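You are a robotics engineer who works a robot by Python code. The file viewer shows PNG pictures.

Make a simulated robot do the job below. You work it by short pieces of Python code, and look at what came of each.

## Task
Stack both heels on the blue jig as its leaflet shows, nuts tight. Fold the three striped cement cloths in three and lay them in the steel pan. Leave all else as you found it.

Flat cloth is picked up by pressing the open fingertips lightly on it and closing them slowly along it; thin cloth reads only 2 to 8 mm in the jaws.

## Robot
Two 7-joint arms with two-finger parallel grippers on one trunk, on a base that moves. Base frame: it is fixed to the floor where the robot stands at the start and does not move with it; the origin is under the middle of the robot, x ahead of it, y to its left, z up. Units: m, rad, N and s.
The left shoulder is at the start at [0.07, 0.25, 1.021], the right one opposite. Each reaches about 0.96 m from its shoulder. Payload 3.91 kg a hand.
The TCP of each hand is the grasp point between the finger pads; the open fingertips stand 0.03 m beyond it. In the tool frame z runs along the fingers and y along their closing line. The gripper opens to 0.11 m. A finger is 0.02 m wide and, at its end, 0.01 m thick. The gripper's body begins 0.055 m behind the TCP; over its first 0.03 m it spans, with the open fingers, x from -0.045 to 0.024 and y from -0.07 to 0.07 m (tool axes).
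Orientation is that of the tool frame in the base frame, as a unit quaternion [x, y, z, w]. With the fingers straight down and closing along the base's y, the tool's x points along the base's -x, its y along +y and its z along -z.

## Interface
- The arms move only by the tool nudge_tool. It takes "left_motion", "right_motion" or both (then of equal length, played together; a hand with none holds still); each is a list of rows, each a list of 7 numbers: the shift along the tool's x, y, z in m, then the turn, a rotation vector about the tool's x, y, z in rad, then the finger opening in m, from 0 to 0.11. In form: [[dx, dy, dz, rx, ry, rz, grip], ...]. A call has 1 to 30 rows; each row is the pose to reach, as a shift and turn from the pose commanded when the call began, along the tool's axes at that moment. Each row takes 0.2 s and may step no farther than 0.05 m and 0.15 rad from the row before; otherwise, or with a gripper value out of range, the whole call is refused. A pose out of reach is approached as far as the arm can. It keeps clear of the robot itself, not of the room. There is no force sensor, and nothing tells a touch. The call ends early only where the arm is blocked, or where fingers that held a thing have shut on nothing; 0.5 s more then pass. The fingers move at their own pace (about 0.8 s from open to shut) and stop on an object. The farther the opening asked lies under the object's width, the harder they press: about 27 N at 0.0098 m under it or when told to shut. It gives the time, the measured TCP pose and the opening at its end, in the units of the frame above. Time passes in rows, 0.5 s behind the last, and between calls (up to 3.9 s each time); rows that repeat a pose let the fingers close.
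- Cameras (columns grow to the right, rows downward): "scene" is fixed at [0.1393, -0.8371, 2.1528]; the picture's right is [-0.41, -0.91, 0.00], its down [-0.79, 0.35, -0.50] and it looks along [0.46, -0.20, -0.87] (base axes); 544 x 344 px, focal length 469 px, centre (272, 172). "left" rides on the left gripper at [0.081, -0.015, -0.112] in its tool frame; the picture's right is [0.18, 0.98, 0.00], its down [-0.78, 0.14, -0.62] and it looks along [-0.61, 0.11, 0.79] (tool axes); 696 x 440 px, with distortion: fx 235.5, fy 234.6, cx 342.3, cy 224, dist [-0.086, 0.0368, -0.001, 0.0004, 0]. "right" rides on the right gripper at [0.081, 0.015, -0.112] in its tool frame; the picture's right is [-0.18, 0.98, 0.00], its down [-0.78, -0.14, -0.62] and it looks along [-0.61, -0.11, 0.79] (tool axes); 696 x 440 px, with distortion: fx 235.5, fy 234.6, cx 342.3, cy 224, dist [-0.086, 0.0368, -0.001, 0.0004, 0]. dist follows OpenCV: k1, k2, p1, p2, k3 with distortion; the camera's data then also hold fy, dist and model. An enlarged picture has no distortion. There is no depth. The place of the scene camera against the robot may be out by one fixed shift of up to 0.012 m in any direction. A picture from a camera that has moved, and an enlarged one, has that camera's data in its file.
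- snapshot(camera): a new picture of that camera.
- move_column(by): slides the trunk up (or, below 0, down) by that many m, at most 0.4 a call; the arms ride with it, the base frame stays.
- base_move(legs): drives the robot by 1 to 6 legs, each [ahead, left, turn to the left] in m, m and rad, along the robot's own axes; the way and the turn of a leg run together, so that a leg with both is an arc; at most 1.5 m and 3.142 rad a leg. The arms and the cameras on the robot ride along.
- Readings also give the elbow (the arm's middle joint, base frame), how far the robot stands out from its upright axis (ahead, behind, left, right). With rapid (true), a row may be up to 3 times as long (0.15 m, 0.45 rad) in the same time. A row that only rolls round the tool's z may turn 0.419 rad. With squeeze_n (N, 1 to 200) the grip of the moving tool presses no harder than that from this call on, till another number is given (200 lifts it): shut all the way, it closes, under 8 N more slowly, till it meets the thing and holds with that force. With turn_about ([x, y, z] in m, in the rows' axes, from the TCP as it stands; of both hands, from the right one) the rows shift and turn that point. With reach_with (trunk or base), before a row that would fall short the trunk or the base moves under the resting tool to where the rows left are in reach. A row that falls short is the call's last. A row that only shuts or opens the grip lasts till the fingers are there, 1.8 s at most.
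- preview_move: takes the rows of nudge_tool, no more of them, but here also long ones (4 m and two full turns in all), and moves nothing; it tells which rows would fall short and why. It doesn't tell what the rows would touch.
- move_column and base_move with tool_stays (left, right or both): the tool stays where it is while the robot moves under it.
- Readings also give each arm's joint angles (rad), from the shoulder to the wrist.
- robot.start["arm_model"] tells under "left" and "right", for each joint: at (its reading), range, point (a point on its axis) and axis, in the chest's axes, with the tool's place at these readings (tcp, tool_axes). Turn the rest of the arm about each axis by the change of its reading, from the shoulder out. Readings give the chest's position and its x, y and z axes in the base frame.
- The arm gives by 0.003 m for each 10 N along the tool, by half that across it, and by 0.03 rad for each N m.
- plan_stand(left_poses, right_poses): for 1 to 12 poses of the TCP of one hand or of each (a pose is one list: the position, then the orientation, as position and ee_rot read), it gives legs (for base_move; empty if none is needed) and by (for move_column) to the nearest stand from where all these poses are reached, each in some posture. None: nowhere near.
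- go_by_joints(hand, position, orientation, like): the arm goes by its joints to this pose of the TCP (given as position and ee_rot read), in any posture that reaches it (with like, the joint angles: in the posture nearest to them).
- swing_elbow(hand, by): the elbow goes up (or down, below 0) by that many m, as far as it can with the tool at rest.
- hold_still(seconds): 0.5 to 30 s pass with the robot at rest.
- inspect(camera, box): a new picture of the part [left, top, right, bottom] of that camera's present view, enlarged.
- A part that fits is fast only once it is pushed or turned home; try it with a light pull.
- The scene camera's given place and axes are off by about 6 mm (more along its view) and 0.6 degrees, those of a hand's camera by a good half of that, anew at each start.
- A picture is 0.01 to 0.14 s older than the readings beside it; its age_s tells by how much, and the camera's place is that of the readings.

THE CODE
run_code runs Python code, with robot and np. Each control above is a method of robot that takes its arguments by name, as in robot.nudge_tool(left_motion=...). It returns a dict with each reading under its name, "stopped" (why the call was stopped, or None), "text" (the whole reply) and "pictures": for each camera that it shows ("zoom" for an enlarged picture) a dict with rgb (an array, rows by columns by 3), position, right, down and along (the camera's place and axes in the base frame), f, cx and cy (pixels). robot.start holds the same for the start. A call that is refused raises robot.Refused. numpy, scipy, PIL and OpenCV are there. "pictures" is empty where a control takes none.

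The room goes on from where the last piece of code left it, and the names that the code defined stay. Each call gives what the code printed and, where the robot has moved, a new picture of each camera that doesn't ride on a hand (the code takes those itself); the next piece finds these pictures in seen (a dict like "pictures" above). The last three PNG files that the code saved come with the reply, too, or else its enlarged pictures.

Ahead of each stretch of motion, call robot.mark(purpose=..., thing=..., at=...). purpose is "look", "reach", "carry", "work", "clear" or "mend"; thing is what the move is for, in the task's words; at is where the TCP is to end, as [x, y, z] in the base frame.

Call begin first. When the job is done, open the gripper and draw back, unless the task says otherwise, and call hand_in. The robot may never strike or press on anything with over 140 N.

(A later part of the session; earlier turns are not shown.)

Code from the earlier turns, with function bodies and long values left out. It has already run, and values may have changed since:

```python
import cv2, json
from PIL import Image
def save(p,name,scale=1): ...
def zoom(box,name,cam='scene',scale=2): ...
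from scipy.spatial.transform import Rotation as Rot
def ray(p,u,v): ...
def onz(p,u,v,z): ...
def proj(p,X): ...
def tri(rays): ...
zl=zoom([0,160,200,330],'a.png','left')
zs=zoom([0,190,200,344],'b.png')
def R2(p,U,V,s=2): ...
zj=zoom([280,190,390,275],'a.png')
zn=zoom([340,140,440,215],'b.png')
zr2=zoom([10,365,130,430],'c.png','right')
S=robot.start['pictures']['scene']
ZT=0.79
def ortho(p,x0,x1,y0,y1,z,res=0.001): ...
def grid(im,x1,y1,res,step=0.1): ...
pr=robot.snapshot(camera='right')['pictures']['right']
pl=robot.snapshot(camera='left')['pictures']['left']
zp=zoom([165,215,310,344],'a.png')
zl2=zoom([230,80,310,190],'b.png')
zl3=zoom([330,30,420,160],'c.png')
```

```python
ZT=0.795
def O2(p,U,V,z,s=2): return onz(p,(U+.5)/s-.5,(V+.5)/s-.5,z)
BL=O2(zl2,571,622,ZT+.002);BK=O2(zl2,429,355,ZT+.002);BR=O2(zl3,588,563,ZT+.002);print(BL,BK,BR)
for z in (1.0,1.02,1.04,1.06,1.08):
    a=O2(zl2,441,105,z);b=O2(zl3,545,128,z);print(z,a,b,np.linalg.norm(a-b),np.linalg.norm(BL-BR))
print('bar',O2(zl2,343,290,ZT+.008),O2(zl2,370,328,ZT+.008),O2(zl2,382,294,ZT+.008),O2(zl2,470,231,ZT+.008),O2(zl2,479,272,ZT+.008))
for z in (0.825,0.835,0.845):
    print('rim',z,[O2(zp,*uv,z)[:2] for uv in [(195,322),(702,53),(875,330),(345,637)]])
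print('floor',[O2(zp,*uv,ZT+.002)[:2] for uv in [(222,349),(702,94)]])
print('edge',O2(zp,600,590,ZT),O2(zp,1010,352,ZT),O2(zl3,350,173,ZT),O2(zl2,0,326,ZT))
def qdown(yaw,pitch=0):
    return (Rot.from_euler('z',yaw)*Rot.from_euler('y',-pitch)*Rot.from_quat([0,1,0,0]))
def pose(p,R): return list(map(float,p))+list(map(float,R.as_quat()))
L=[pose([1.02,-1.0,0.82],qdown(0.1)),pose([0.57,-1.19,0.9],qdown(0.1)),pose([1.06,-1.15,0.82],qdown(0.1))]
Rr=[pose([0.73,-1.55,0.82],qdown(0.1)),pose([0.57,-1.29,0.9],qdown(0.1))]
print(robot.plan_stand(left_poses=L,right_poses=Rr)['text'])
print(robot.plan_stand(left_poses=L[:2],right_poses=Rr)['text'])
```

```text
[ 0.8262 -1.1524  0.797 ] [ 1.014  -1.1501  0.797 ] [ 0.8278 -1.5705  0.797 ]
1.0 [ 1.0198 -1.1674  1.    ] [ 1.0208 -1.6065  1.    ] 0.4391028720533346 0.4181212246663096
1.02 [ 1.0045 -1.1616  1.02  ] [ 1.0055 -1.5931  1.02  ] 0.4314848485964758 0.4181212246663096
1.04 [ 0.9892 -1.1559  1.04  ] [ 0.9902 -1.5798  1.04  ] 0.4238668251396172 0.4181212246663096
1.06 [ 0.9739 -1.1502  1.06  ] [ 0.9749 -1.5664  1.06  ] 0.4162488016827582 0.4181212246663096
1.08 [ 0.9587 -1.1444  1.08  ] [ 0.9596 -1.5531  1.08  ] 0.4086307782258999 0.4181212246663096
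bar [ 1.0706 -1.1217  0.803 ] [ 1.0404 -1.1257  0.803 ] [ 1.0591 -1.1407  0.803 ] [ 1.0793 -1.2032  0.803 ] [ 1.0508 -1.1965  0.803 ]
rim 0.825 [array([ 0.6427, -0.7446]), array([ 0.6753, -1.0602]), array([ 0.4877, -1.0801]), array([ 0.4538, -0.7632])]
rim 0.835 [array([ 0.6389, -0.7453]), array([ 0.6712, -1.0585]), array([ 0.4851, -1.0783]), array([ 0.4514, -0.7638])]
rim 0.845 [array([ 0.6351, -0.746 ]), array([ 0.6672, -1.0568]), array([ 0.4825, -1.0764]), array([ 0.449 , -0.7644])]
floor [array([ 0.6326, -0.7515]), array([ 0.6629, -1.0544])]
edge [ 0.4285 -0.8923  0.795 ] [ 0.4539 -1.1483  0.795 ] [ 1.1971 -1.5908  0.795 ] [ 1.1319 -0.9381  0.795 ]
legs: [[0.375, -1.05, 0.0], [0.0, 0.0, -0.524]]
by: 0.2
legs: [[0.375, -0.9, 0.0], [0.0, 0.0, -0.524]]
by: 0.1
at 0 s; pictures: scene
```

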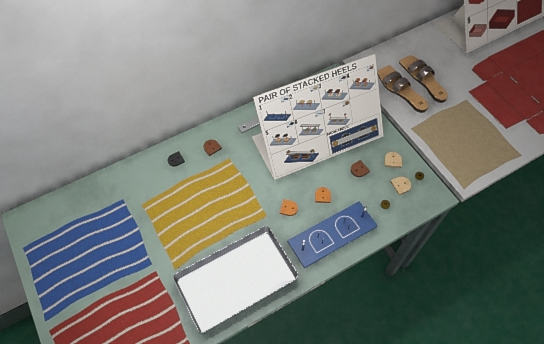

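```python
from scipy.optimize import least_squares
AM=robot.start['arm_model']
ST=dict(robot.start)
def upd(r):
    for k,v in r.items():
        if k not in('pictures','text','stopped'): ST[k]=v
    return r
def cur(h): return np.array(ST[h+'_position'],float),Rot.from_quat(ST[h+'_ee_rot'])
def fkc(h,q):
    m=AM[h];R=np.eye(3);t=np.zeros(3);pts=[]
    for i in range(7):
        a=np.array(m['axis'][i]);a=a/np.linalg.norm(a);p=np.array(m['point'][i])
        pts.append(R@p+t)
        Ri=Rot.from_rotvec(a*(q[i]-m['at'][i])).as_matrix()
        t=R@(p-Ri@p)+t;R=R@Ri
    return R@np.array(m['tcp'])+t,R@np.array(m['tool_axes']).T,np.array(pts)
def chest(): return np.array(ST['chest position']),np.array(ST['chest axes']).T
def fk(h,q,ch=None):
    c,C=ch or chest();p,R,pts=fkc(h,q);return c+C@p,C@R,c+pts@C.T
for h in('left','right'):
    p,R,pts=fk(h,ST[h+'_joint angles']);print(p,ST[h+'_position'],Rot.from_matrix(R).as_quat(),pts[3])
def rel(h,P,R,base=None):
    p0,R0=base or cur(h)
    return list(R0.inv().apply(np.array(P)-p0))+list((R0.inv()*R).as_rotvec())
for x in (0.30,0.25,0.2,0.15,0.1,0.05):
    r=robot.preview_move(left_motion=[rel('left',[0.4,0.0,0.75],qdown(0))+[0.11],rel('left',[x,0.0,0.75],qdown(0))+[0.11]])
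    print(x,r['text'][:600])
```

```text
[ 0.4883 -0.0816  0.9726] [0.4921, -0.0831, 0.9708] [0.0003 1.     0.0033 0.0024] [0.4657 0.2766 1.0752]
[ 0.0746 -0.5625  0.9119] [0.078, -0.5639, 0.9108] [ 0.0034  1.      0.0005 -0.0018] [ 0.419  -0.4245  1.11  ]
0.3 every row is in reach
0.25 left hand would fall short: row 2 (row 2: the arm would meet the robot's body; short by 0.008 m and 0.0 rad; the last pose is in reach with the trunk moved by 0.1 m; with reach_with the robot looks for a place from which the rows are in reach)
0.2 left hand would fall short: row 2 (row 2: the arm would meet the robot's body; short by 0.059 m and 0.0 rad; the last pose is in reach with the trunk moved by 0.1 m; with reach_with the robot looks for a place from which the rows are in reach)
0.15 left hand would fall short: row 2 (row 2: the arm would meet the robot's body; short by 0.108 m and 0.0 rad; the last pose is in reach with the trunk moved by 0.2 m; with reach_with the robot looks for a place from which the rows are in reach)
0.1 left hand would fall short: row 2 (row 2: the arm would meet the robot's body; short by 0.158 m and 0.0 rad; the last pose is in reach with the trunk moved by 0.2 m; with reach_with the robot looks for a place from which the rows are in reach)
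0.05 left hand would fall short: row 2 (row 2: the arm would meet the robot's body; short by 0.208 m and 0.0 rad; the last pose is in reach with the trunk moved by 0.2 m; with reach_with the robot looks for a place from which the rows are in reach)
at 0 s; pictures: scene
```

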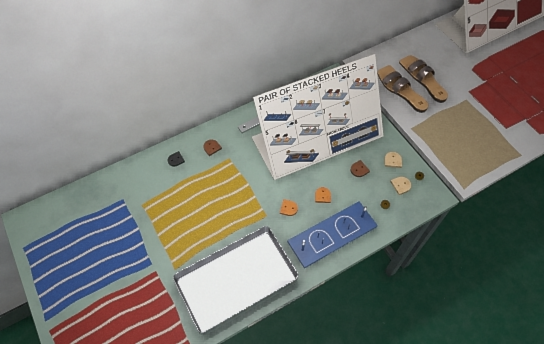

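```python
for z in (0.7,0.65,0.6,0.55,0.5,0.45):
    r=robot.preview_move(left_motion=[rel('left',[0.4,0.05,z],qdown(0))+[0.11],rel('left',[-0.1,0.05,z],qdown(0))+[0.11]])
    print(z,r['text'][:260])
z1=zoom([400,0,696,190],'a.png','right'); z2=zoom([0,0,400,240],'b.png','left'); z3=zoom([0,140,460,340],'c.png','right')
```

```text
0.7 left hand would fall short: row 2 (row 2: the arm would meet the robot's body; short by 0.358 m and 0.0 rad; no clear posture reaches the last pose from here; it does with the base 0.2 m ahead and 0.0 to the left; with reach_with the robot looks for a place fr
0.65 left hand would fall short: row 2 (row 2: the arm would meet the robot's body; short by 0.29 m and 0.0 rad; no clear posture reaches the last pose from here; it does with the base 0.2 m ahead and 0.0 to the left; with reach_with the robot looks for a place fro
0.6 left hand would fall short: row 2 (row 2: the arm would meet the robot's body; short by 0.277 m and 0.0 rad; no clear posture reaches the last pose from here; it does with the base 0.2 m ahead and 0.0 to the left; with reach_with the robot looks for a place fr
0.55 left hand would fall short: row 2 (row 2: the arm would meet the robot's body; short by 0.151 m and 0.0 rad; no clear posture reaches the last pose from here; it does with the base 0.2 m ahead and 0.0 to the left; with reach_with the robot looks for a place fr
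0.5 left hand would fall short: row 2 (row 2: the arm would meet the robot's body; short by 0.151 m and 0.0 rad; no clear posture reaches the last pose from here; it does with the base 0.2 m ahead and 0.0 to the left; with reach_with the robot looks for a place fr
0.45 left hand would fall short: row 2 (row 2: the arm would meet the robot's body; short by 0.151 m and 0.0 rad; no clear posture reaches the last pose from here; it does with the base 0.2 m ahead and 0.0 to the left; with reach_with the robot looks for a place fr
at 0 s; pictures: scene, a.png, b.png, c.png
```

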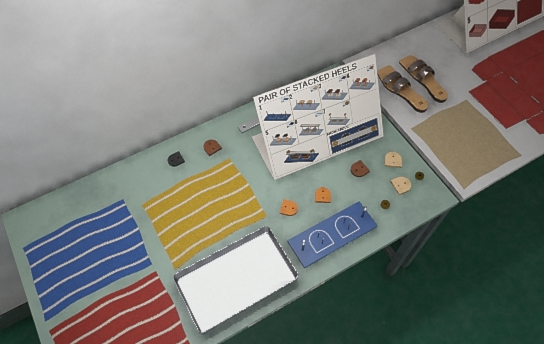

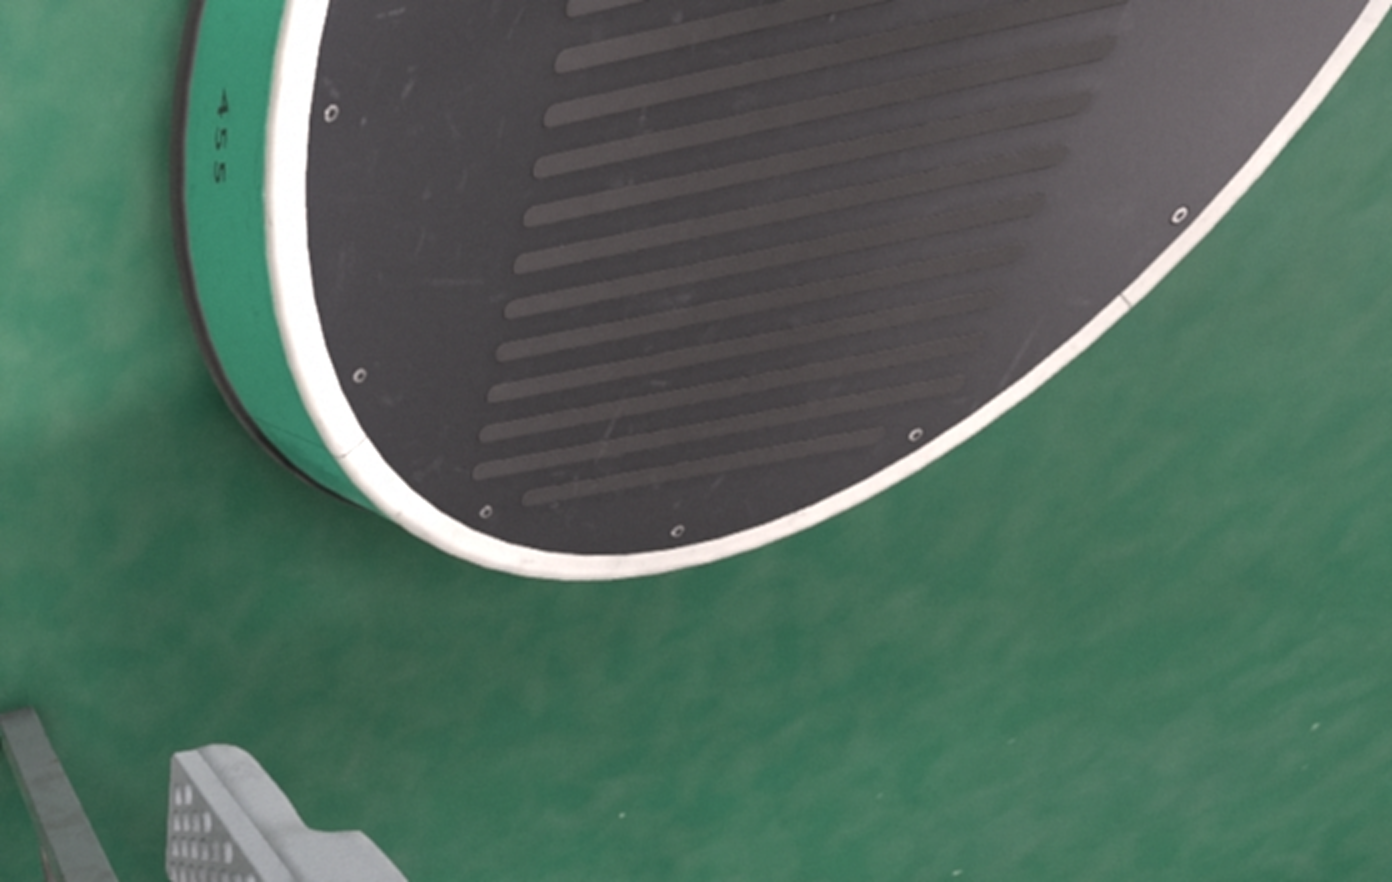

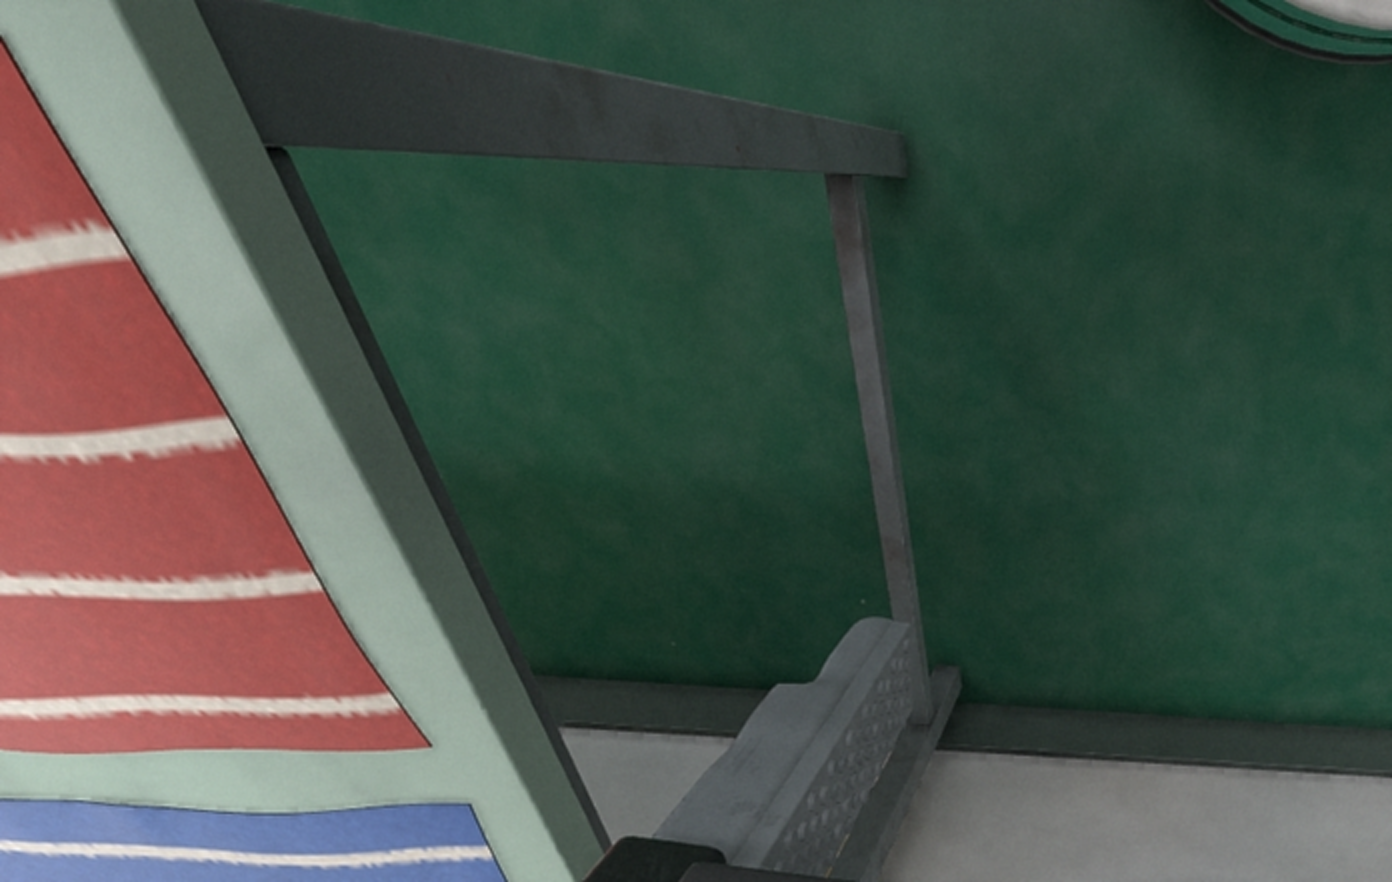

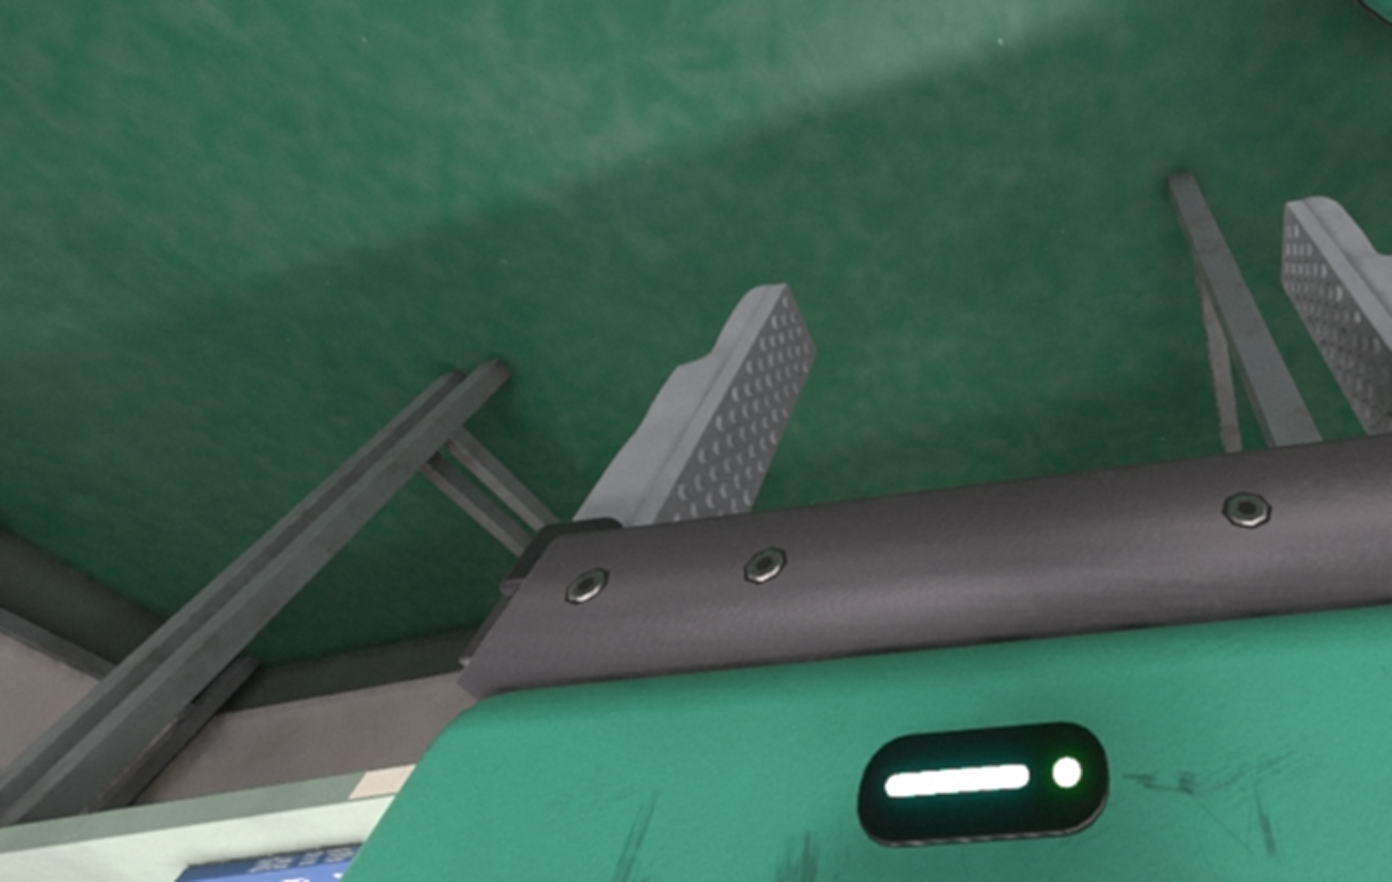

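```python
def Z(box,cam='scene'): return robot.inspect(camera=cam,box=[int(round(b)) for b in box])['pictures']['zoom']
def ortho_c(p,c,half,z,res):
    return ortho(p,c[0]-half,c[0]+half-1e-9,c[1]-half,c[1]+half-1e-9,z,res)
px=dict(be1=(393,160),be2=(401,185),br2=(360,169),br1=(212,148),or1=(289,208),or2=(323,195),bk1=(176,159))
tiles=[];SC={};SZ={}
for n,(u,v) in px.items():
    z=Z([u-45,v-28,u+45,v+28]);SZ[n]=z
    c=onz(S,u,v,0.805);res=0.00025
    im=ortho_c(z,c,0.045,0.805,res)[:360,:360]
    g=cv2.GaussianBlur(im.astype(np.float32).sum(2),(0,0),1.5)
    d=cv2.GaussianBlur(g,(0,0),6)/cv2.medianBlur((g/3).astype(np.uint8),61).clip(1)
    m=np.zeros_like(d,bool);m[110:250,110:250]=1;d[~m]=9
    hs=[]
    for k in range(2):
        r,cc=np.unravel_index(d.argmin(),d.shape);hs.append((r,cc));cv2.circle(d,(int(cc),int(r)),50,9,-1)
    H=np.array([[c[0]+0.045-r*res,c[1]+0.045-cc*res] for r,cc in hs])
    for r,cc in hs: cv2.drawMarker(im,(int(cc),int(r)),(0,255,0),0,8)
    cv2.putText(im,n,(5,20),0,0.7,(255,255,0),2)
    SC[n]=H;dd=H[1]-H[0];print(n,H.mean(0),np.linalg.norm(dd).round(4),np.degrees(np.arctan2(dd[1],dd[0])).round(1))
    tiles.append(im)
tiles.append(np.zeros_like(im))
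Image.fromarray(np.vstack([np.hstack(tiles[:4]),np.hstack(tiles[4:])])).save('a.png')
ZJ=0.811
J={n:O2(zj,*uv,ZJ) for n,uv in dict(studL=(284,486),studR=(764,216),Lf=(442,434),Lb=(407,383),Rf=(652,316),Rb=(616,267),FL=(296,626),FR=(889,290),BLc=(158,411),BRc=(740,90),oLa=(396,508),oLb=(534,430),oRa=(609,387),oRb=(742,312)).items()}
for k,v in J.items():print(k,v)
d=J['studL']-J['studR'];print(np.linalg.norm(d),np.degrees(np.arctan2(d[1],d[0]))-90)
# keep sharp pictures of the cloths
SZ['blue']=Z([10,190,170,330]);SZ['yellow']=Z([130,150,280,280]);SZ['red']=Z([35,260,205,344]);SZ['pan']=zp
```

```text
be1 [ 0.728  -1.5485] 0.0238 -29.5
be2 [ 0.6349 -1.5229] 0.024 89.4
br2 [ 0.7437 -1.4262] 0.024 -81.6
br1 [ 1.0275 -1.0075] 0.0226 12.8
or1 [ 0.7095 -1.1514] 0.0238 -129.0
or2 [ 0.7066 -1.2713] 0.0237 -26.3
bk1 [ 1.0302 -0.8778] 0.0237 96.7
studL [ 0.5618 -1.1279  0.811 ]
studR [ 0.5849 -1.3456  0.811 ]
Lf [ 0.5561 -1.191   0.811 ]
Lb [ 0.5797 -1.1883  0.811 ]
Rf [ 0.5659 -1.2859  0.811 ]
Rb [ 0.5894 -1.2831  0.811 ]
FL [ 0.5115 -1.1083  0.811 ]
FR [ 0.5383 -1.3739  0.811 ]
BLc [ 0.6079 -1.0976  0.811 ]
BRc [ 0.6363 -1.3639  0.811 ]
oLa [ 0.5371 -1.1621  0.811 ]
oLb [ 0.5434 -1.2232  0.811 ]
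oRa [ 0.5471 -1.2571  0.811 ]
oRb [ 0.5533 -1.318   0.811 ]
0.21895783409647665 6.074205157364119
at 0 s; pictures: a.png
```

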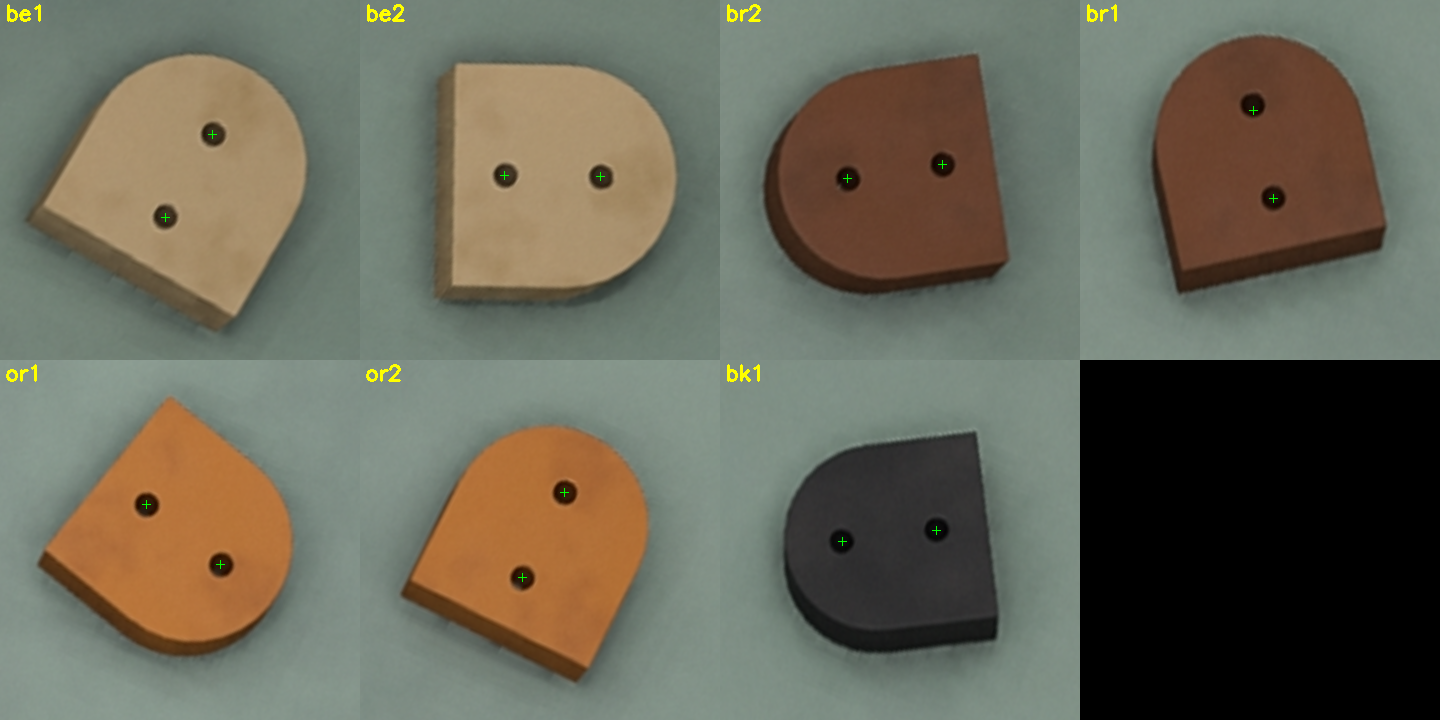

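```python
def chest_at(x,y,th,dz): return np.array([x+0.003,y,1.0205+dz]),Rot.from_euler('z',th).as_matrix()
def ik(h,P,R,ch,q0,w=0.01,elb=None):
    rg=np.array(AM[h]['range']);Rm=R.as_matrix();P=np.array(P)
    def f(q):
        p,Rq,pts=fk(h,q,ch)
        r=[(p-P)*10,Rot.from_matrix(Rm.T@Rq).as_rotvec()*3,w*(q-q0)]
        if elb is not None: r.append([0.5*(pts[3][2]-elb)])
        return np.concatenate(r)
    s=least_squares(f,np.clip(q0,rg[:,0]+.021,rg[:,1]-.021),bounds=(rg[:,0]+.02,rg[:,1]-.02))
    p,Rq,pts=fk(h,s.x,ch)
    return s.x,np.linalg.norm(p-P),pts,np.min(np.minimum(s.x-rg[:,0],rg[:,1]-s.x))
D=np.radians
tl=[('jigL',[0.56,-1.19,0.845],6),('jigLhi',[0.56,-1.19,0.93],6),('jigR',[0.57,-1.285,0.86],6),('studL',[0.562,-1.128,0.9],100),('br1',[1.02,-1.008,0.827],12),('bk1',[1.03,-0.885,0.827],97),('br2',[0.744,-1.434,0.827],98),('or1',[0.714,-1.145,0.827],51)]
tr=[('jigL',[0.56,-1.19,0.845],6),('jigR',[0.57,-1.285,0.86],6),('jigRhi',[0.57,-1.285,0.93],6),('studR',[0.585,-1.346,0.9],-100),('be1',[0.72,-1.545,0.827],-29),('be2',[0.635,-1.515,0.827],-91),('or1',[0.714,-1.145,0.827],-129),('or2',[0.70,-1.268,0.827],-26),('nut2',[0.635,-1.596,0.83],-90)]
for st in [(0.31,-1.22,0.1,0.2)]:
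    ch=chest_at(*st);print(st)
    for h,T,q0 in (('left',tl,[1.2,0.4,-1.2,1.7,-1.2,1.4,-2.0]),('right',tr,[1.2,0.4,1.2,1.7,1.2,1.4,2.0])):
        for n,P,y in T:
            q0=np.array(q0);q,e,pts,m=ik(h,P,qdown(D(y)),ch,q0);print(h,n,q.round(2),round(e,4),round(m,2),pts[3].round(2))
```

```text
(0.31, -1.22, 0.1, 0.2)
left jigL [ 0.95  0.29 -1.72  2.28 -2.23  1.71 -1.15] 0.0 0.23 [ 0.66 -0.84  0.99]
left jigLhi [ 1.14  0.24 -1.62  2.39 -1.97  1.77 -1.02] 0.0 0.13 [ 0.7  -0.85  1.05]
left jigR [ 1.05  0.02 -1.74  2.08 -2.11  1.68 -1.06] 0.0 0.33 [ 0.7  -0.94  1.02]
left studL [ 0.74  0.44 -1.38  2.46 -2.22  1.99  0.31] 0.0 0.02 [ 0.59 -0.79  0.95]
left br1 [ 1.28  0.31 -1.6   0.98 -1.74  1.33 -2.34] 0.0 0.67 [ 0.71 -0.82  1.11]
left bk1 [ 1.25  0.45 -1.51  0.9  -1.75  1.33 -1.08] 0.0 0.67 [ 0.69 -0.77  1.11]
left br2 [ 1.04 -0.3  -1.59  1.27 -2.09  1.56  0.04] 0.0 0.1 [ 0.69 -1.07  1.03]
left or1 [ 0.97  0.44 -1.5   2.   -2.15  1.61 -0.83] 0.0 0.39 [ 0.64 -0.78  1.01]
right jigL [ 1.64 -0.38  2.55  2.49  2.06  1.38  0.93] 0.258 0.02 [ 0.76 -1.29  1.23]
right jigR [ 1.71 -0.38  2.55  2.49  2.05  1.23  0.97] 0.1825 0.02 [ 0.76 -1.29  1.26]
right jigRhi [ 1.96 -0.38  2.55  2.49  1.76  1.1   1.18] 0.1858 0.02 [ 0.74 -1.29  1.35]
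right studR [ 1.88 -0.38  2.55  2.49  1.91  1.06  2.94] 0.1374 0.02 [ 0.75 -1.29  1.32]
right be1 [ 1.77 -0.38  2.48  2.2   1.97  0.8   1.85] 0.0 0.02 [ 0.76 -1.29  1.28]
right be2 [ 1.72 -0.38  2.55  2.4   2.23  0.91  2.64] 0.0137 0.02 [ 0.76 -1.29  1.26]
right or1 [ 1.69 -0.38  2.55  2.45  2.2   1.45  2.98] 0.3091 0.02 [ 0.76 -1.29  1.25]
right or2 [ 1.76 -0.38  2.55  2.11  1.82  1.08  1.97] 0.1897 0.02 [ 0.76 -1.29  1.28]
right nut2 [ 1.5  -0.38  2.25  2.35  2.15  1.14  2.69] 0.0 0.02 [ 0.76 -1.29  1.18]
at 0 s; pictures: none, as the robot has not moved
```

```python
for st in [(0.31,-1.22,0.1,0.25),(0.30,-1.18,0.1,0.25)]:
    ch=chest_at(*st);print(st)
    for h,T,q0 in (('left',tl,[1.3,0.4,-1.6,1.7,-1.8,1.4,-1.5]),('right',tr,[1.3,0.4,-1.6,1.7,-1.8,1.4,-1.5])):
        for n,P,y in T:
            q0=np.array(q0);q,e,pts,m=ik(h,P,qdown(D(y)),ch,q0);print(h,n,q.round(2),round(e,4),round(m,2),pts[3].round(2))
```

```text
(0.31, -1.22, 0.1, 0.25)
left jigL [ 1.03  0.28 -1.9   2.2  -2.27  1.53 -1.11] 0.0 0.32 [ 0.67 -0.84  1.06]
left jigLhi [ 1.17  0.25 -1.8   2.33 -2.07  1.61 -1.02] 0.0 0.18 [ 0.7  -0.85  1.11]
left jigR [ 1.06  0.02 -1.86  2.01 -2.15  1.54 -1.06] 0.0 0.42 [ 0.7  -0.94  1.07]
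left studL [ 0.73  0.49 -1.5   2.39 -2.34  1.84  0.26] 0.0 0.12 [ 0.58 -0.77  1.  ]
left br1 [ 1.22  0.26 -1.61  0.88 -1.76  1.26 -2.38] 0.0 0.62 [ 0.71 -0.84  1.13]
left bk1 [ 1.19  0.39 -1.52  0.79 -1.75  1.26 -1.13] 0.0 0.75 [ 0.69 -0.79  1.13]
left br2 [ 0.97 -0.31 -1.62  1.18 -2.15  1.49 -0.  ] 0.0 0.09 [ 0.68 -1.07  1.06]
left or1 [ 1.03  0.43 -1.69  1.92 -2.15  1.43 -0.79] 0.0 0.57 [ 0.66 -0.78  1.08]
right jigL [ 1.03  0.26 -1.9   2.18 -2.26  1.52 -1.11] 0.0 0.33 [ 0.74 -1.51  1.06]
right jigR [ 1.04  0.54 -1.92  2.37 -2.33  1.5  -1.21] 0.0 0.14 [ 0.72 -1.62  1.09]
right jigRhi [ 1.16  0.53 -1.83  2.49 -2.15  1.58 -1.14] 0.0 0.02 [ 0.75 -1.61  1.13]
right studR [ 0.8   0.8  -1.56  2.49 -2.32  1.67  0.36] 0.0032 0.02 [ 0.64 -1.71  1.07]
right be1 [ 1.07  1.27 -1.8   2.11 -2.11  1.07 -1.53] 0.0 0.4 [ 0.56 -1.82  1.2 ]
right be2 [ 0.86  1.3  -1.73  2.31 -2.33  1.13 -0.24] 0.0 0.2 [ 0.54 -1.83  1.19]
right or1 [ 0.72  0.24 -1.34  1.8  -2.38  1.71  0.61] 0.0 0.29 [ 0.67 -1.51  0.98]
right or2 [ 1.04  0.57 -1.75  2.05 -2.18  1.39 -1.01] 0.0 0.46 [ 0.72 -1.63  1.09]
right nut2 [ 0.97  1.49 -1.85  2.26 -2.25  0.97 -0.49] 0.0 0.26 [ 0.48 -1.85  1.24]
(0.3, -1.18, 0.1, 0.25)
left jigL [ 1.04  0.17 -1.89  2.11 -2.22  1.52 -1.1 ] 0.0 0.41 [ 0.68 -0.84  1.06]
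left jigLhi [ 1.18  0.14 -1.78  2.23 -2.03  1.61 -1.01] 0.0 0.28 [ 0.71 -0.85  1.12]
left jigR [ 1.07 -0.07 -1.85  1.9  -2.12  1.53 -1.08] 0.0 0.33 [ 0.69 -0.94  1.08]
left studL [ 0.74  0.37 -1.5   2.31 -2.32  1.87  0.29] 0.0 0.13 [ 0.59 -0.77  0.99]
left br1 [ 1.22  0.17 -1.61  0.78 -1.76  1.26 -2.38] 0.0 0.57 [ 0.71 -0.84  1.13]
left bk1 [ 1.2   0.31 -1.53  0.74 -1.76  1.27 -1.1 ] 0.0 0.71 [ 0.69 -0.78  1.13]
left br2 [ 0.93 -0.38 -1.57  1.07 -2.2   1.48 -0.06] 0.0113 0.02 [ 0.65 -1.06  1.06]
left or1 [ 1.04  0.32 -1.69  1.83 -2.13  1.44 -0.77] 0.0 0.56 [ 0.66 -0.78  1.07]
right jigL [ 1.03  0.38 -1.91  2.25 -2.3   1.5  -1.16] 0.0 0.26 [ 0.73 -1.52  1.07]
right jigR [ 1.05  0.68 -1.93  2.41 -2.36  1.46 -1.3 ] 0.0 0.1 [ 0.69 -1.63  1.11]
right jigRhi [ 1.57  0.49 -2.23  2.49 -2.1   1.19 -1.05] 0.0124 0.02 [ 0.77 -1.56  1.26]
right studR [ 1.01  0.93 -1.77  2.49 -2.27  1.47  0.34] 0.0089 0.02 [ 0.64 -1.71  1.13]
right be1 [ 1.08  1.33 -1.8   2.06 -2.05  1.03 -1.66] 0.0 0.45 [ 0.53 -1.79  1.22]
right be2 [ 0.92  1.39 -1.78  2.27 -2.27  1.05 -0.36] 0.0 0.24 [ 0.5  -1.8   1.21]
right or1 [ 0.72  0.34 -1.33  1.86 -2.35  1.69  0.58] 0.0 0.32 [ 0.66 -1.51  0.99]
right or2 [ 1.05  0.68 -1.75  2.08 -2.18  1.35 -1.08] 0.0 0.44 [ 0.7  -1.63  1.11]
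right nut2 [ 1.02  1.56 -1.87  2.19 -2.16  0.91 -0.64] 0.0 0.33 [ 0.45 -1.82  1.25]
at 0 s; pictures: none, as the robot has not moved
```

```python
for st in [(0.27,-1.22,0.0,0.2),(0.28,-1.22,-0.08,0.22)]:
    ch=chest_at(*st);print(st)
    for h,T,q0 in (('left',tl,[1.3,0.4,-1.6,1.7,-1.8,1.4,-1.5]),('right',tr,[1.3,0.4,-1.6,1.7,-1.8,1.4,-1.5])):
        for n,P,y in T:
            q0=np.array(q0);q,e,pts,m=ik(h,P,qdown(D(y)),ch,q0);print(h,n,q.round(2),round(e,4),round(m,2),pts[3].round(2))
# hand housing size from the left picture
def totool(p,h,Xw):
    P,R=cur(h);return R.inv().apply(Xw-P)
def tray(p,h,u,v):
    o,d=ray(p,u,v);P,R=cur(h);return R.inv().apply(o-P),R.inv().apply(d)
for xx in (0.024,0.032):
  for uv in [(178,560),(260,432),(817,600),(750,478),(236,405),(755,468)]:
    o,d=tray(pl,'left',uv[0]/1.5,uv[1]/1.5);print(xx,uv,o+d*(xx-o[0])/d[0])
for uv in [(390,252),(401,283),(627,292),(615,320)]:
    o,d=tray(pl,'left',uv[0]/1.5,uv[1]/1.5);print('tip',o+d*(0.03-o[2])/d[2])
```

```text
(0.27, -1.22, 0.0, 0.2)
left jigL [ 1.13  0.37 -1.81  2.27 -2.14  1.54 -1.09] 0.0 0.25 [ 0.68 -0.84  1.06]
left jigLhi [ 1.29  0.35 -1.69  2.37 -1.91  1.61 -1.01] 0.0 0.14 [ 0.71 -0.85  1.11]
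left jigR [ 1.17  0.12 -1.77  2.07 -2.03  1.56 -1.04] 0.0 0.44 [ 0.71 -0.94  1.06]
left studL [ 0.92  0.57 -1.47  2.44 -2.12  1.81  0.38] 0.0 0.07 [ 0.62 -0.77  1.01]
left br1 [ 1.28  0.37 -1.57  0.9  -1.72  1.32 -2.39] 0.0 0.61 [ 0.7  -0.84  1.11]
left bk1 [ 1.25  0.5  -1.5   0.8  -1.72  1.32 -1.14] 0.0 0.68 [ 0.68 -0.79  1.11]
left br2 [ 1.09 -0.2  -1.55  1.24 -2.05  1.53  0.02] 0.0 0.2 [ 0.68 -1.07  1.04]
left or1 [ 1.13  0.53 -1.64  1.96 -2.04  1.46 -0.78] 0.0 0.55 [ 0.66 -0.78  1.07]
right jigL [ 1.17  0.21 -1.83  2.15 -2.08  1.52 -1.23] 0.0 0.36 [ 0.7  -1.53  1.06]
right jigR [ 1.2   0.49 -1.83  2.33 -2.1   1.5  -1.34] 0.0 0.18 [ 0.68 -1.64  1.09]
right jigRhi [ 1.32  0.48 -1.72  2.42 -1.91  1.57 -1.29] 0.0 0.1 [ 0.69 -1.64  1.13]
right studR [ 0.98  0.71 -1.48  2.44 -2.08  1.71  0.28] 0.0 0.07 [ 0.6  -1.71  1.05]
right be1 [ 1.19  1.13 -1.71  2.04 -1.95  1.22 -1.65] 0.0 0.48 [ 0.51 -1.82  1.15]
right be2 [ 1.02  1.19 -1.64  2.27 -2.11  1.28 -0.38] 0.0 0.24 [ 0.48 -1.83  1.13]
right or1 [ 0.9   0.15 -1.38  1.71 -2.22  1.71  0.56] 0.0 0.29 [ 0.65 -1.51  0.98]
right or2 [ 1.17  0.47 -1.71  1.97 -2.02  1.43 -1.13] 0.0 0.54 [ 0.68 -1.63  1.08]
right nut2 [ 1.09  1.38 -1.7   2.22 -2.03  1.16 -0.63] 0.0 0.29 [ 0.42 -1.86  1.18]
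(0.28, -1.22, -0.08, 0.22)
left jigL [ 1.06  0.44 -1.83  2.3  -2.23  1.54 -1.03] 0.0 0.22 [ 0.7  -0.85  1.06]
left jigLhi [ 1.22  0.41 -1.73  2.42 -2.    1.62 -0.94] 0.0 0.1 [ 0.73 -0.86  1.11]
left jigR [ 1.12  0.18 -1.79  2.11 -2.1   1.56 -0.98] 0.0 0.4 [ 0.73 -0.95  1.06]
left studL [ 0.81  0.64 -1.45  2.48 -2.23  1.81  0.41] 0.0 0.03 [ 0.63 -0.77  1.01]
left br1 [ 1.24  0.52 -1.58  1.04 -1.73  1.28 -2.31] 0.0 0.69 [ 0.72 -0.82  1.13]
left bk1 [ 1.21  0.66 -1.51  0.95 -1.72  1.28 -1.07] 0.0 0.73 [ 0.69 -0.77  1.13]
left br2 [ 1.04 -0.11 -1.54  1.32 -2.1   1.53  0.08] 0.0 0.29 [ 0.71 -1.07  1.04]
left or1 [ 1.07  0.63 -1.64  2.02 -2.1   1.43 -0.73] 0.0 0.5 [ 0.68 -0.78  1.08]
right jigL [ 1.14  0.14 -1.86  2.1  -2.11  1.5  -1.28] 0.0 0.41 [ 0.69 -1.54  1.07]
right jigR [ 1.18  0.41 -1.86  2.28 -2.14  1.48 -1.38] 0.0 0.24 [ 0.66 -1.64  1.09]
right jigRhi [ 1.29  0.4  -1.76  2.37 -1.96  1.55 -1.33] 0.0 0.14 [ 0.68 -1.64  1.13]
right studR [ 0.93  0.63 -1.49  2.38 -2.14  1.72  0.21] 0.0 0.13 [ 0.58 -1.71  1.04]
right be1 [ 1.18  1.02 -1.73  1.98 -1.97  1.22 -1.66] 0.0 0.53 [ 0.51 -1.82  1.15]
right be2 [ 0.98  1.08 -1.62  2.21 -2.15  1.3  -0.41] 0.0 0.3 [ 0.47 -1.83  1.13]
right or1 [ 0.86  0.07 -1.41  1.65 -2.27  1.69  0.51] 0.0 0.31 [ 0.63 -1.51  0.98]
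right or2 [ 1.15  0.38 -1.73  1.91 -2.05  1.41 -1.17] 0.0 0.59 [ 0.66 -1.63  1.08]
right nut2 [ 1.05  1.26 -1.68  2.17 -2.07  1.18 -0.64] 0.0 0.35 [ 0.42 -1.86  1.17]
0.024 (178, 560) [ 0.024  -0.0486 -0.0953]
0.024 (260, 432) [ 0.024  -0.0493 -0.0754]
0.024 (817, 600) [ 0.024   0.0448 -0.0955]
0.024 (750, 478) [ 0.024   0.0455 -0.0746]
0.024 (236, 405) [ 0.024  -0.0564 -0.0704]
0.024 (755, 468) [ 0.024   0.0482 -0.072 ]
0.032 (178, 560) [ 0.032  -0.0438 -0.0976]
0.032 (260, 432) [ 0.032  -0.0445 -0.0805]
0.032 (817, 600) [ 0.032   0.0364 -0.0978]
0.032 (750, 478) [ 0.032   0.037  -0.0798]
0.032 (236, 405) [ 0.032  -0.0505 -0.0762]
0.032 (755, 468) [ 0.032   0.0394 -0.0776]
tip [ 0.0083 -0.0558  0.03  ]
tip [-0.0065 -0.0511  0.03  ]
tip [0.0073 0.0528 0.03  ]
tip [-0.009   0.0528  0.03  ]
at 0 s; pictures: none, as the robot has not moved
```

```python
def show(r,extra=()):
    print('t',r.get('time_s'),'stopped',r.get('stopped'))
    for h in('left','right'):
        P,R=cur(h);e=(R*Rot.from_quat([0,1,0,0]).inv()).as_euler('ZYX',degrees=True)
        print(h,P,'ypr',e.round(1),'w',ST[h+'_width'],'q',np.round(ST[h+'_joint angles'],2),'elb',np.round(ST[h+'_elbow'],2))
    print('base',ST['robot x, y, heading'],'chest',ST['chest position'])
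robot.mark(purpose='reach',thing='beige heel lift',at=[0.71,-1.55,1.0])
r=upd(robot.move_column(by=0.2));show(r)
q,e,pts,m=ik('right',[0.44,-0.33,1.0],qdown(D(-29)),chest(),np.array([1.45,1.0,-1.6,2.1,-1.7,1.3,-1.65]));print(q,pts[3])
try:
    r=upd(robot.go_by_joints(hand='right',position=[0.44,-0.33,1.0],orientation=list(map(float,qdown(D(-29)).as_quat())),like=list(map(float,q))));show(r);print(r['text'])
except robot.Refused as ex: print('refused',ex)
```

```text
t 3.0 stopped None
left [ 0.4927 -0.0835  1.1705] ypr [-0.1 -0.1  0.5] w 0.11 q [ 1.7   0.12 -1.34  1.65 -1.43  1.81 -1.58] elb [0.47 0.28 1.28]
right [ 0.0785 -0.5635  1.1099] ypr [-0.3  0.5  0.2] w 0.11 q [1.8  0.4  1.3  2.39 1.29 1.53 0.34] elb [ 0.42 -0.42  1.31]
base [0.0003, -0.0023, 0.003] chest [0.0044, -0.0018, 1.2204]
[ 1.5148  1.2522 -1.6011  2.2215 -1.6356  1.5147 -1.6641] [ 0.215  -0.6238  1.212 ]
refused it found no way there; nothing moved
at 3 s; pictures: scene
```

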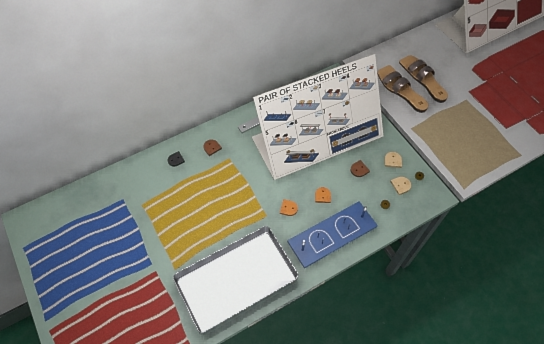

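```python
def jpath(h,q0,q1,ch=None):
    Ps=[];tl=[];el=[]
    for t in np.linspace(0,1,21):
        p,R,pts=fk(h,q0+(q1-q0)*t,ch);Ps.append(p);tl.append(np.degrees(np.arccos(np.clip(-R[2,2],-1,1))));el.append(pts[3])
    Ps=np.array(Ps);a,b=Ps[0],Ps[-1];u=(b-a)/max(np.linalg.norm(b-a),1e-9)
    s=np.clip((Ps-a)@u,0,np.linalg.norm(b-a));dev=np.linalg.norm(Ps-a-np.outer(s,u),axis=1).max()
    return dict(dev=round(dev,3),sink=round(min(a[2],b[2])-Ps[:,2].min(),3),tilt=round(max(tl)),elz=round(min(e[2] for e in el),2))
q0=np.array(ST['right_joint angles'])
for P in ([0.44,-0.33,1.0],[0.45,-0.6,0.95],[0.55,-0.55,0.95],[0.65,-0.45,0.95],[0.35,-0.75,0.95]):
    for seed in ([1.45,1.0,-1.6,2.1,-1.7,1.3,-1.65],[0.8,0.6,-0.5,1.2,-0.8,1.8,-1.8]):
        q,e,pts,m=ik('right',P,qdown(D(-29)),chest(),np.array(seed));print(P,q.round(2),round(e,3),pts[3].round(2),jpath('right',q0,q))
print(robot.preview_move(right_motion=[rel('right',[0.44,-0.33,1.0],qdown(D(-29)))+[0.11]])['text'])
print(robot.preview_move(right_motion=[rel('right',[0.5,-0.68,0.95],qdown(D(-29)))+[0.11],rel('right',[0.44,-0.33,1.0],qdown(D(-29)))+[0.11]])['text'])
```

```text
[0.44, -0.33, 1.0] [ 1.51  1.25 -1.6   2.22 -1.64  1.51 -1.66] 0.0 [ 0.21 -0.62  1.21] {'dev': np.float64(0.433), 'sink': np.float64(0.0), 'tilt': 47, 'elz': np.float64(1.21)}
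[0.44, -0.33, 1.0] [ 0.71  1.1  -0.66  2.22 -1.79  1.87 -1.72] 0.0 [ 0.21 -0.6   1.09] {'dev': np.float64(0.366), 'sink': np.float64(0.0), 'tilt': 57, 'elz': np.float64(1.09)}
[0.45, -0.6, 0.95] [ 1.42  1.57 -1.63  1.76 -1.61  1.36 -2.44] 0.0 [ 0.09 -0.65  1.22] {'dev': np.float64(0.531), 'sink': np.float64(0.0), 'tilt': 67, 'elz': np.float64(1.22)}
[0.45, -0.6, 0.95] [ 0.55  1.57 -0.75  1.76 -1.61  1.37 -2.44] 0.0 [ 0.09 -0.65  1.22] {'dev': np.float64(0.482), 'sink': np.float64(0.0), 'tilt': 81, 'elz': np.float64(1.15)}
[0.55, -0.55, 0.95] [ 1.44  1.31 -1.62  1.58 -1.61  1.4  -2.36] 0.0 [ 0.19 -0.63  1.2 ] {'dev': np.float64(0.557), 'sink': np.float64(0.0), 'tilt': 71, 'elz': np.float64(1.2)}
[0.55, -0.55, 0.95] [ 0.76  1.21 -0.73  1.58 -1.83  1.64 -2.39] 0.0 [ 0.19 -0.62  1.12] {'dev': np.float64(0.484), 'sink': np.float64(0.0), 'tilt': 80, 'elz': np.float64(1.12)}
[0.65, -0.45, 0.95] [ 1.46  0.99 -1.61  1.39 -1.61  1.43 -2.24] 0.0 [ 0.3  -0.57  1.19] {'dev': np.float64(0.576), 'sink': np.float64(0.0), 'tilt': 75, 'elz': np.float64(1.19)}
[0.65, -0.45, 0.95] [ 1.03  0.92 -0.93  1.39 -1.92  1.7  -2.29] 0.0 [ 0.3  -0.56  1.1 ] {'dev': np.float64(0.513), 'sink': np.float64(0.0), 'tilt': 80, 'elz': np.float64(1.1)}
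[0.35, -0.75, 0.95] [ 1.42  1.79 -1.67  1.55 -1.53  1.33 -2.88] 0.0 [ 0.01 -0.65  1.23] {'dev': np.float64(0.536), 'sink': np.float64(0.0), 'tilt': 74, 'elz': np.float64(1.23)}
[0.35, -0.75, 0.95] [-0.4   1.09  0.74  1.55 -2.03  1.83 -2.98] 0.0 [ 0.02 -0.61  1.05] {'dev': np.float64(0.345), 'sink': np.float64(0.0), 'tilt': 101, 'elz': np.float64(0.99)}
right hand would fall short: row 1 (row 1: joint 4 at its end (1 is at the shoulder); short by 0.321 m and 0.367 rad; another posture of the arm reaches the last pose; with reach_with the robot looks for a place from which the rows are in reach)
right hand would fall short: row 2 (row 2: the arm would meet the robot's body; short by 0.032 m and 0.0 rad; another posture of the arm reaches the last pose; with reach_with the robot looks for a place from which the rows are in reach)
at 3 s; pictures: scene
```

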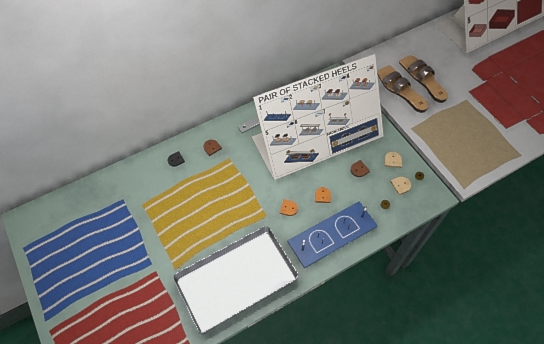

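```python
from scipy.optimize import minimize
qf,e,pts,m=ik('right',[0.46,-0.36,1.0],qdown(D(-29)),chest(),np.array([1.2,1.0,-1.3,2.1,-1.7,1.5,-1.65]))
rg=np.array(AM['right']['range']);ch=chest()
def seg(q0,q1,n=9):
    out=[fk('right',q0+(q1-q0)*t,ch) for t in np.linspace(0,1,n)]
    Ps=np.array([o[0] for o in out]);a,b=Ps[0],Ps[-1];u=(b-a)/max(np.linalg.norm(b-a),1e-9)
    s=np.clip((Ps-a)@u,0,np.linalg.norm(b-a));dev=np.linalg.norm(Ps-a-np.outer(s,u),axis=1).max()
    return Ps,dev,min(a[2],b[2])-Ps[:,2].min(),np.array([1+o[1][2,2] for o in out]),min(o[2][3][2] for o in out)
def cost(qm):
    c=0
    for a,b in((q0,qm),(qm,qf)):
        Ps,dev,sink,tilt,ez=seg(a,b)
        c+=np.linalg.norm(np.diff(Ps,axis=0),axis=1).sum()+300*max(0,dev-0.14)**2+300*max(0,sink-0.02)**2+0.5*tilt.mean()+300*max(0,0.97-Ps[:,2].min())**2+300*max(0,0.92-ez)**2+0.03*np.abs(a-b).sum()
    return c
res=minimize(cost,np.array([0.9,0.8,0,1.3,0,1.9,-1.0]),bounds=[(a+.1,b-.1) for a,b in rg],method='SLSQP',options=dict(maxiter=80))
qm=res.x;print(res.fun,qm,qf);print(jpath('right',q0,qm),jpath('right',qm,qf))
p,R,pts=fk('right',qm);print(p,R,pts[3]);print(seg(q0,qm)[0],seg(qm,qf)[0])
```

```text
1.3584666397221001 [ 1.4998  1.1078 -0.1833  2.4133 -0.1792  1.9071 -0.9882] [ 1.2352  1.2691 -1.2767  2.1412 -1.6683  1.6004 -1.7793]
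{'dev': np.float64(0.141), 'sink': np.float64(0.0), 'tilt': 27, 'elz': np.float64(1.23)} {'dev': np.float64(0.102), 'sink': np.float64(0.0), 'tilt': 27, 'elz': np.float64(1.18)}
[ 0.1534 -0.2868  1.3153] [[-0.9286  0.2892 -0.2328]
 [ 0.2035  0.921   0.3322]
 [ 0.3104  0.2611 -0.9141]] [ 0.2538 -0.6064  1.2274]
[[ 0.0752 -0.562   1.1113]
 [ 0.028  -0.5348  1.1576]
 [-0.0027 -0.4968  1.205 ]
 [-0.0147 -0.4521  1.2497]
 [-0.0074 -0.4052  1.2878]
 [ 0.0174 -0.3612  1.3156]
 [ 0.056  -0.3245  1.3303]
 [ 0.1034 -0.2989  1.3302]
 [ 0.1534 -0.2868  1.3153]] [[ 0.1534 -0.2868  1.3153]
 [ 0.203  -0.269   1.3093]
 [ 0.2553 -0.2578  1.2922]
 [ 0.3072 -0.2541  1.2635]
 [ 0.3555 -0.2589  1.2241]
 [ 0.3971 -0.2723  1.1755]
 [ 0.4294 -0.2942  1.12  ]
 [ 0.4507 -0.3239  1.0605]
 [ 0.46   -0.36    1.    ]]
at 3 s; pictures: none, as the robot has not moved
```

```python
sh=ch[0]+np.array([0.0665,-0.2484,0])
def cost(qm):
    c=0
    for a,b in((q0,qm),(qm,qf)):
        Ps,dev,sink,tilt,ez=seg(a,b)
        dsh=np.linalg.norm(Ps-sh,axis=1)
        c+=np.linalg.norm(np.diff(Ps,axis=0),axis=1).sum()+300*max(0,dev-0.16)**2+300*max(0,sink-0.02)**2+0.5*tilt.mean()+300*max(0,0.97-Ps[:,2].min())**2+300*max(0,0.92-ez)**2+0.03*np.abs(a-b).sum()+300*np.sum(np.maximum(0,0.32-dsh)**2)
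    return c
for seed in ([0.7,0.8,0,1.2,0,1.9,-1.0],[0.3,1.0,0.5,1.8,-0.5,1.9,-0.5],[1.2,1.0,0,0.6,0,1.7,-1.0]):
    res=minimize(cost,np.array(seed),bounds=[(a+.1,b-.1) for a,b in rg],method='SLSQP',options=dict(maxiter=80))
    qm=res.x;print(res.fun,qm);print(jpath('right',q0,qm),jpath('right',qm,qf))
    p,R,pts=fk('right',qm);print(p,R[:,2],pts[3]);print(np.hstack([seg(q0,qm)[0],seg(qm,qf)[0]]))
```

```text
1.7835778889249898 [ 1.448   1.0217  0.0578  1.7992  0.2463  1.9071 -0.9927]
{'dev': np.float64(0.132), 'sink': np.float64(0.0), 'tilt': 62, 'elz': np.float64(1.22)} {'dev': np.float64(0.162), 'sink': np.float64(0.0), 'tilt': 63, 'elz': np.float64(1.18)}
[ 0.1482 -0.4354  1.4948] [-0.6583  0.5928 -0.464 ] [ 0.2796 -0.5919  1.215 ]
[[ 0.0752 -0.562   1.1113  0.1482 -0.4354  1.4948]
 [ 0.0387 -0.5702  1.16    0.2159 -0.3747  1.48  ]
 [ 0.0096 -0.5677  1.2156  0.2857 -0.3282  1.4411]
 [-0.0079 -0.5555  1.2755  0.3499 -0.2984  1.3821]
 [-0.0103 -0.5351  1.3361  0.4028 -0.2858  1.3088]
 [ 0.0046 -0.5092  1.3932  0.4407 -0.2891  1.2281]
 [ 0.0373 -0.4813  1.4418  0.4622 -0.3053  1.1465]
 [ 0.0864 -0.4553  1.4771  0.468  -0.3304  1.0692]
 [ 0.1482 -0.4354  1.4948  0.46   -0.36    1.    ]]
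1.7835175185617902 [ 1.4496  1.0212  0.0565  1.7992  0.2462  1.9071 -0.495 ]
{'dev': np.float64(0.132), 'sink': np.float64(0.0), 'tilt': 62, 'elz': np.float64(1.22)} {'dev': np.float64(0.162), 'sink': np.float64(0.0), 'tilt': 63, 'elz': np.float64(1.18)}
[ 0.1482 -0.4352  1.495 ] [-0.6584  0.5922 -0.4646] [ 0.2798 -0.5918  1.2153]
[[ 0.0752 -0.562   1.1113  0.1482 -0.4352  1.495 ]
 [ 0.0387 -0.5702  1.1601  0.2159 -0.3746  1.4801]
 [ 0.0096 -0.5677  1.2157  0.2857 -0.328   1.4412]
 [-0.0078 -0.5555  1.2756  0.3499 -0.2983  1.3821]
 [-0.0103 -0.5351  1.3363  0.4028 -0.2857  1.3089]
 [ 0.0046 -0.5092  1.3934  0.4407 -0.289   1.2282]
 [ 0.0374 -0.4812  1.442   0.4622 -0.3052  1.1465]
 [ 0.0865 -0.4552  1.4772  0.468  -0.3303  1.0693]
 [ 0.1482 -0.4352  1.495   0.46   -0.36    1.    ]]
1.7835771061043306 [ 1.4483  1.0212  0.0573  1.7993  0.2461  1.9071 -0.9816]
{'dev': np.float64(0.132), 'sink': np.float64(0.0), 'tilt': 62, 'elz': np.float64(1.22)} {'dev': np.float64(0.162), 'sink': np.float64(0.0), 'tilt': 63, 'elz': np.float64(1.18)}
[ 0.1483 -0.4352  1.4948] [-0.6585  0.5925 -0.4641] [ 0.2798 -0.5918  1.2151]
[[ 0.0752 -0.562   1.1113  0.1483 -0.4352  1.4948]
 [ 0.0387 -0.5702  1.1601  0.2161 -0.3746  1.48  ]
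 [ 0.0096 -0.5677  1.2156  0.2858 -0.3281  1.441 ]
 [-0.0078 -0.5555  1.2755  0.35   -0.2983  1.382 ]
 [-0.0102 -0.5351  1.3362  0.4029 -0.2857  1.3088]
 [ 0.0047 -0.5092  1.3933  0.4407 -0.289   1.2281]
 [ 0.0375 -0.4813  1.4419  0.4622 -0.3052  1.1465]
 [ 0.0866 -0.4552  1.4771  0.468  -0.3303  1.0692]
 [ 0.1483 -0.4352  1.4948  0.46   -0.36    1.    ]]
at 3 s; pictures: none, as the robot has not moved
```

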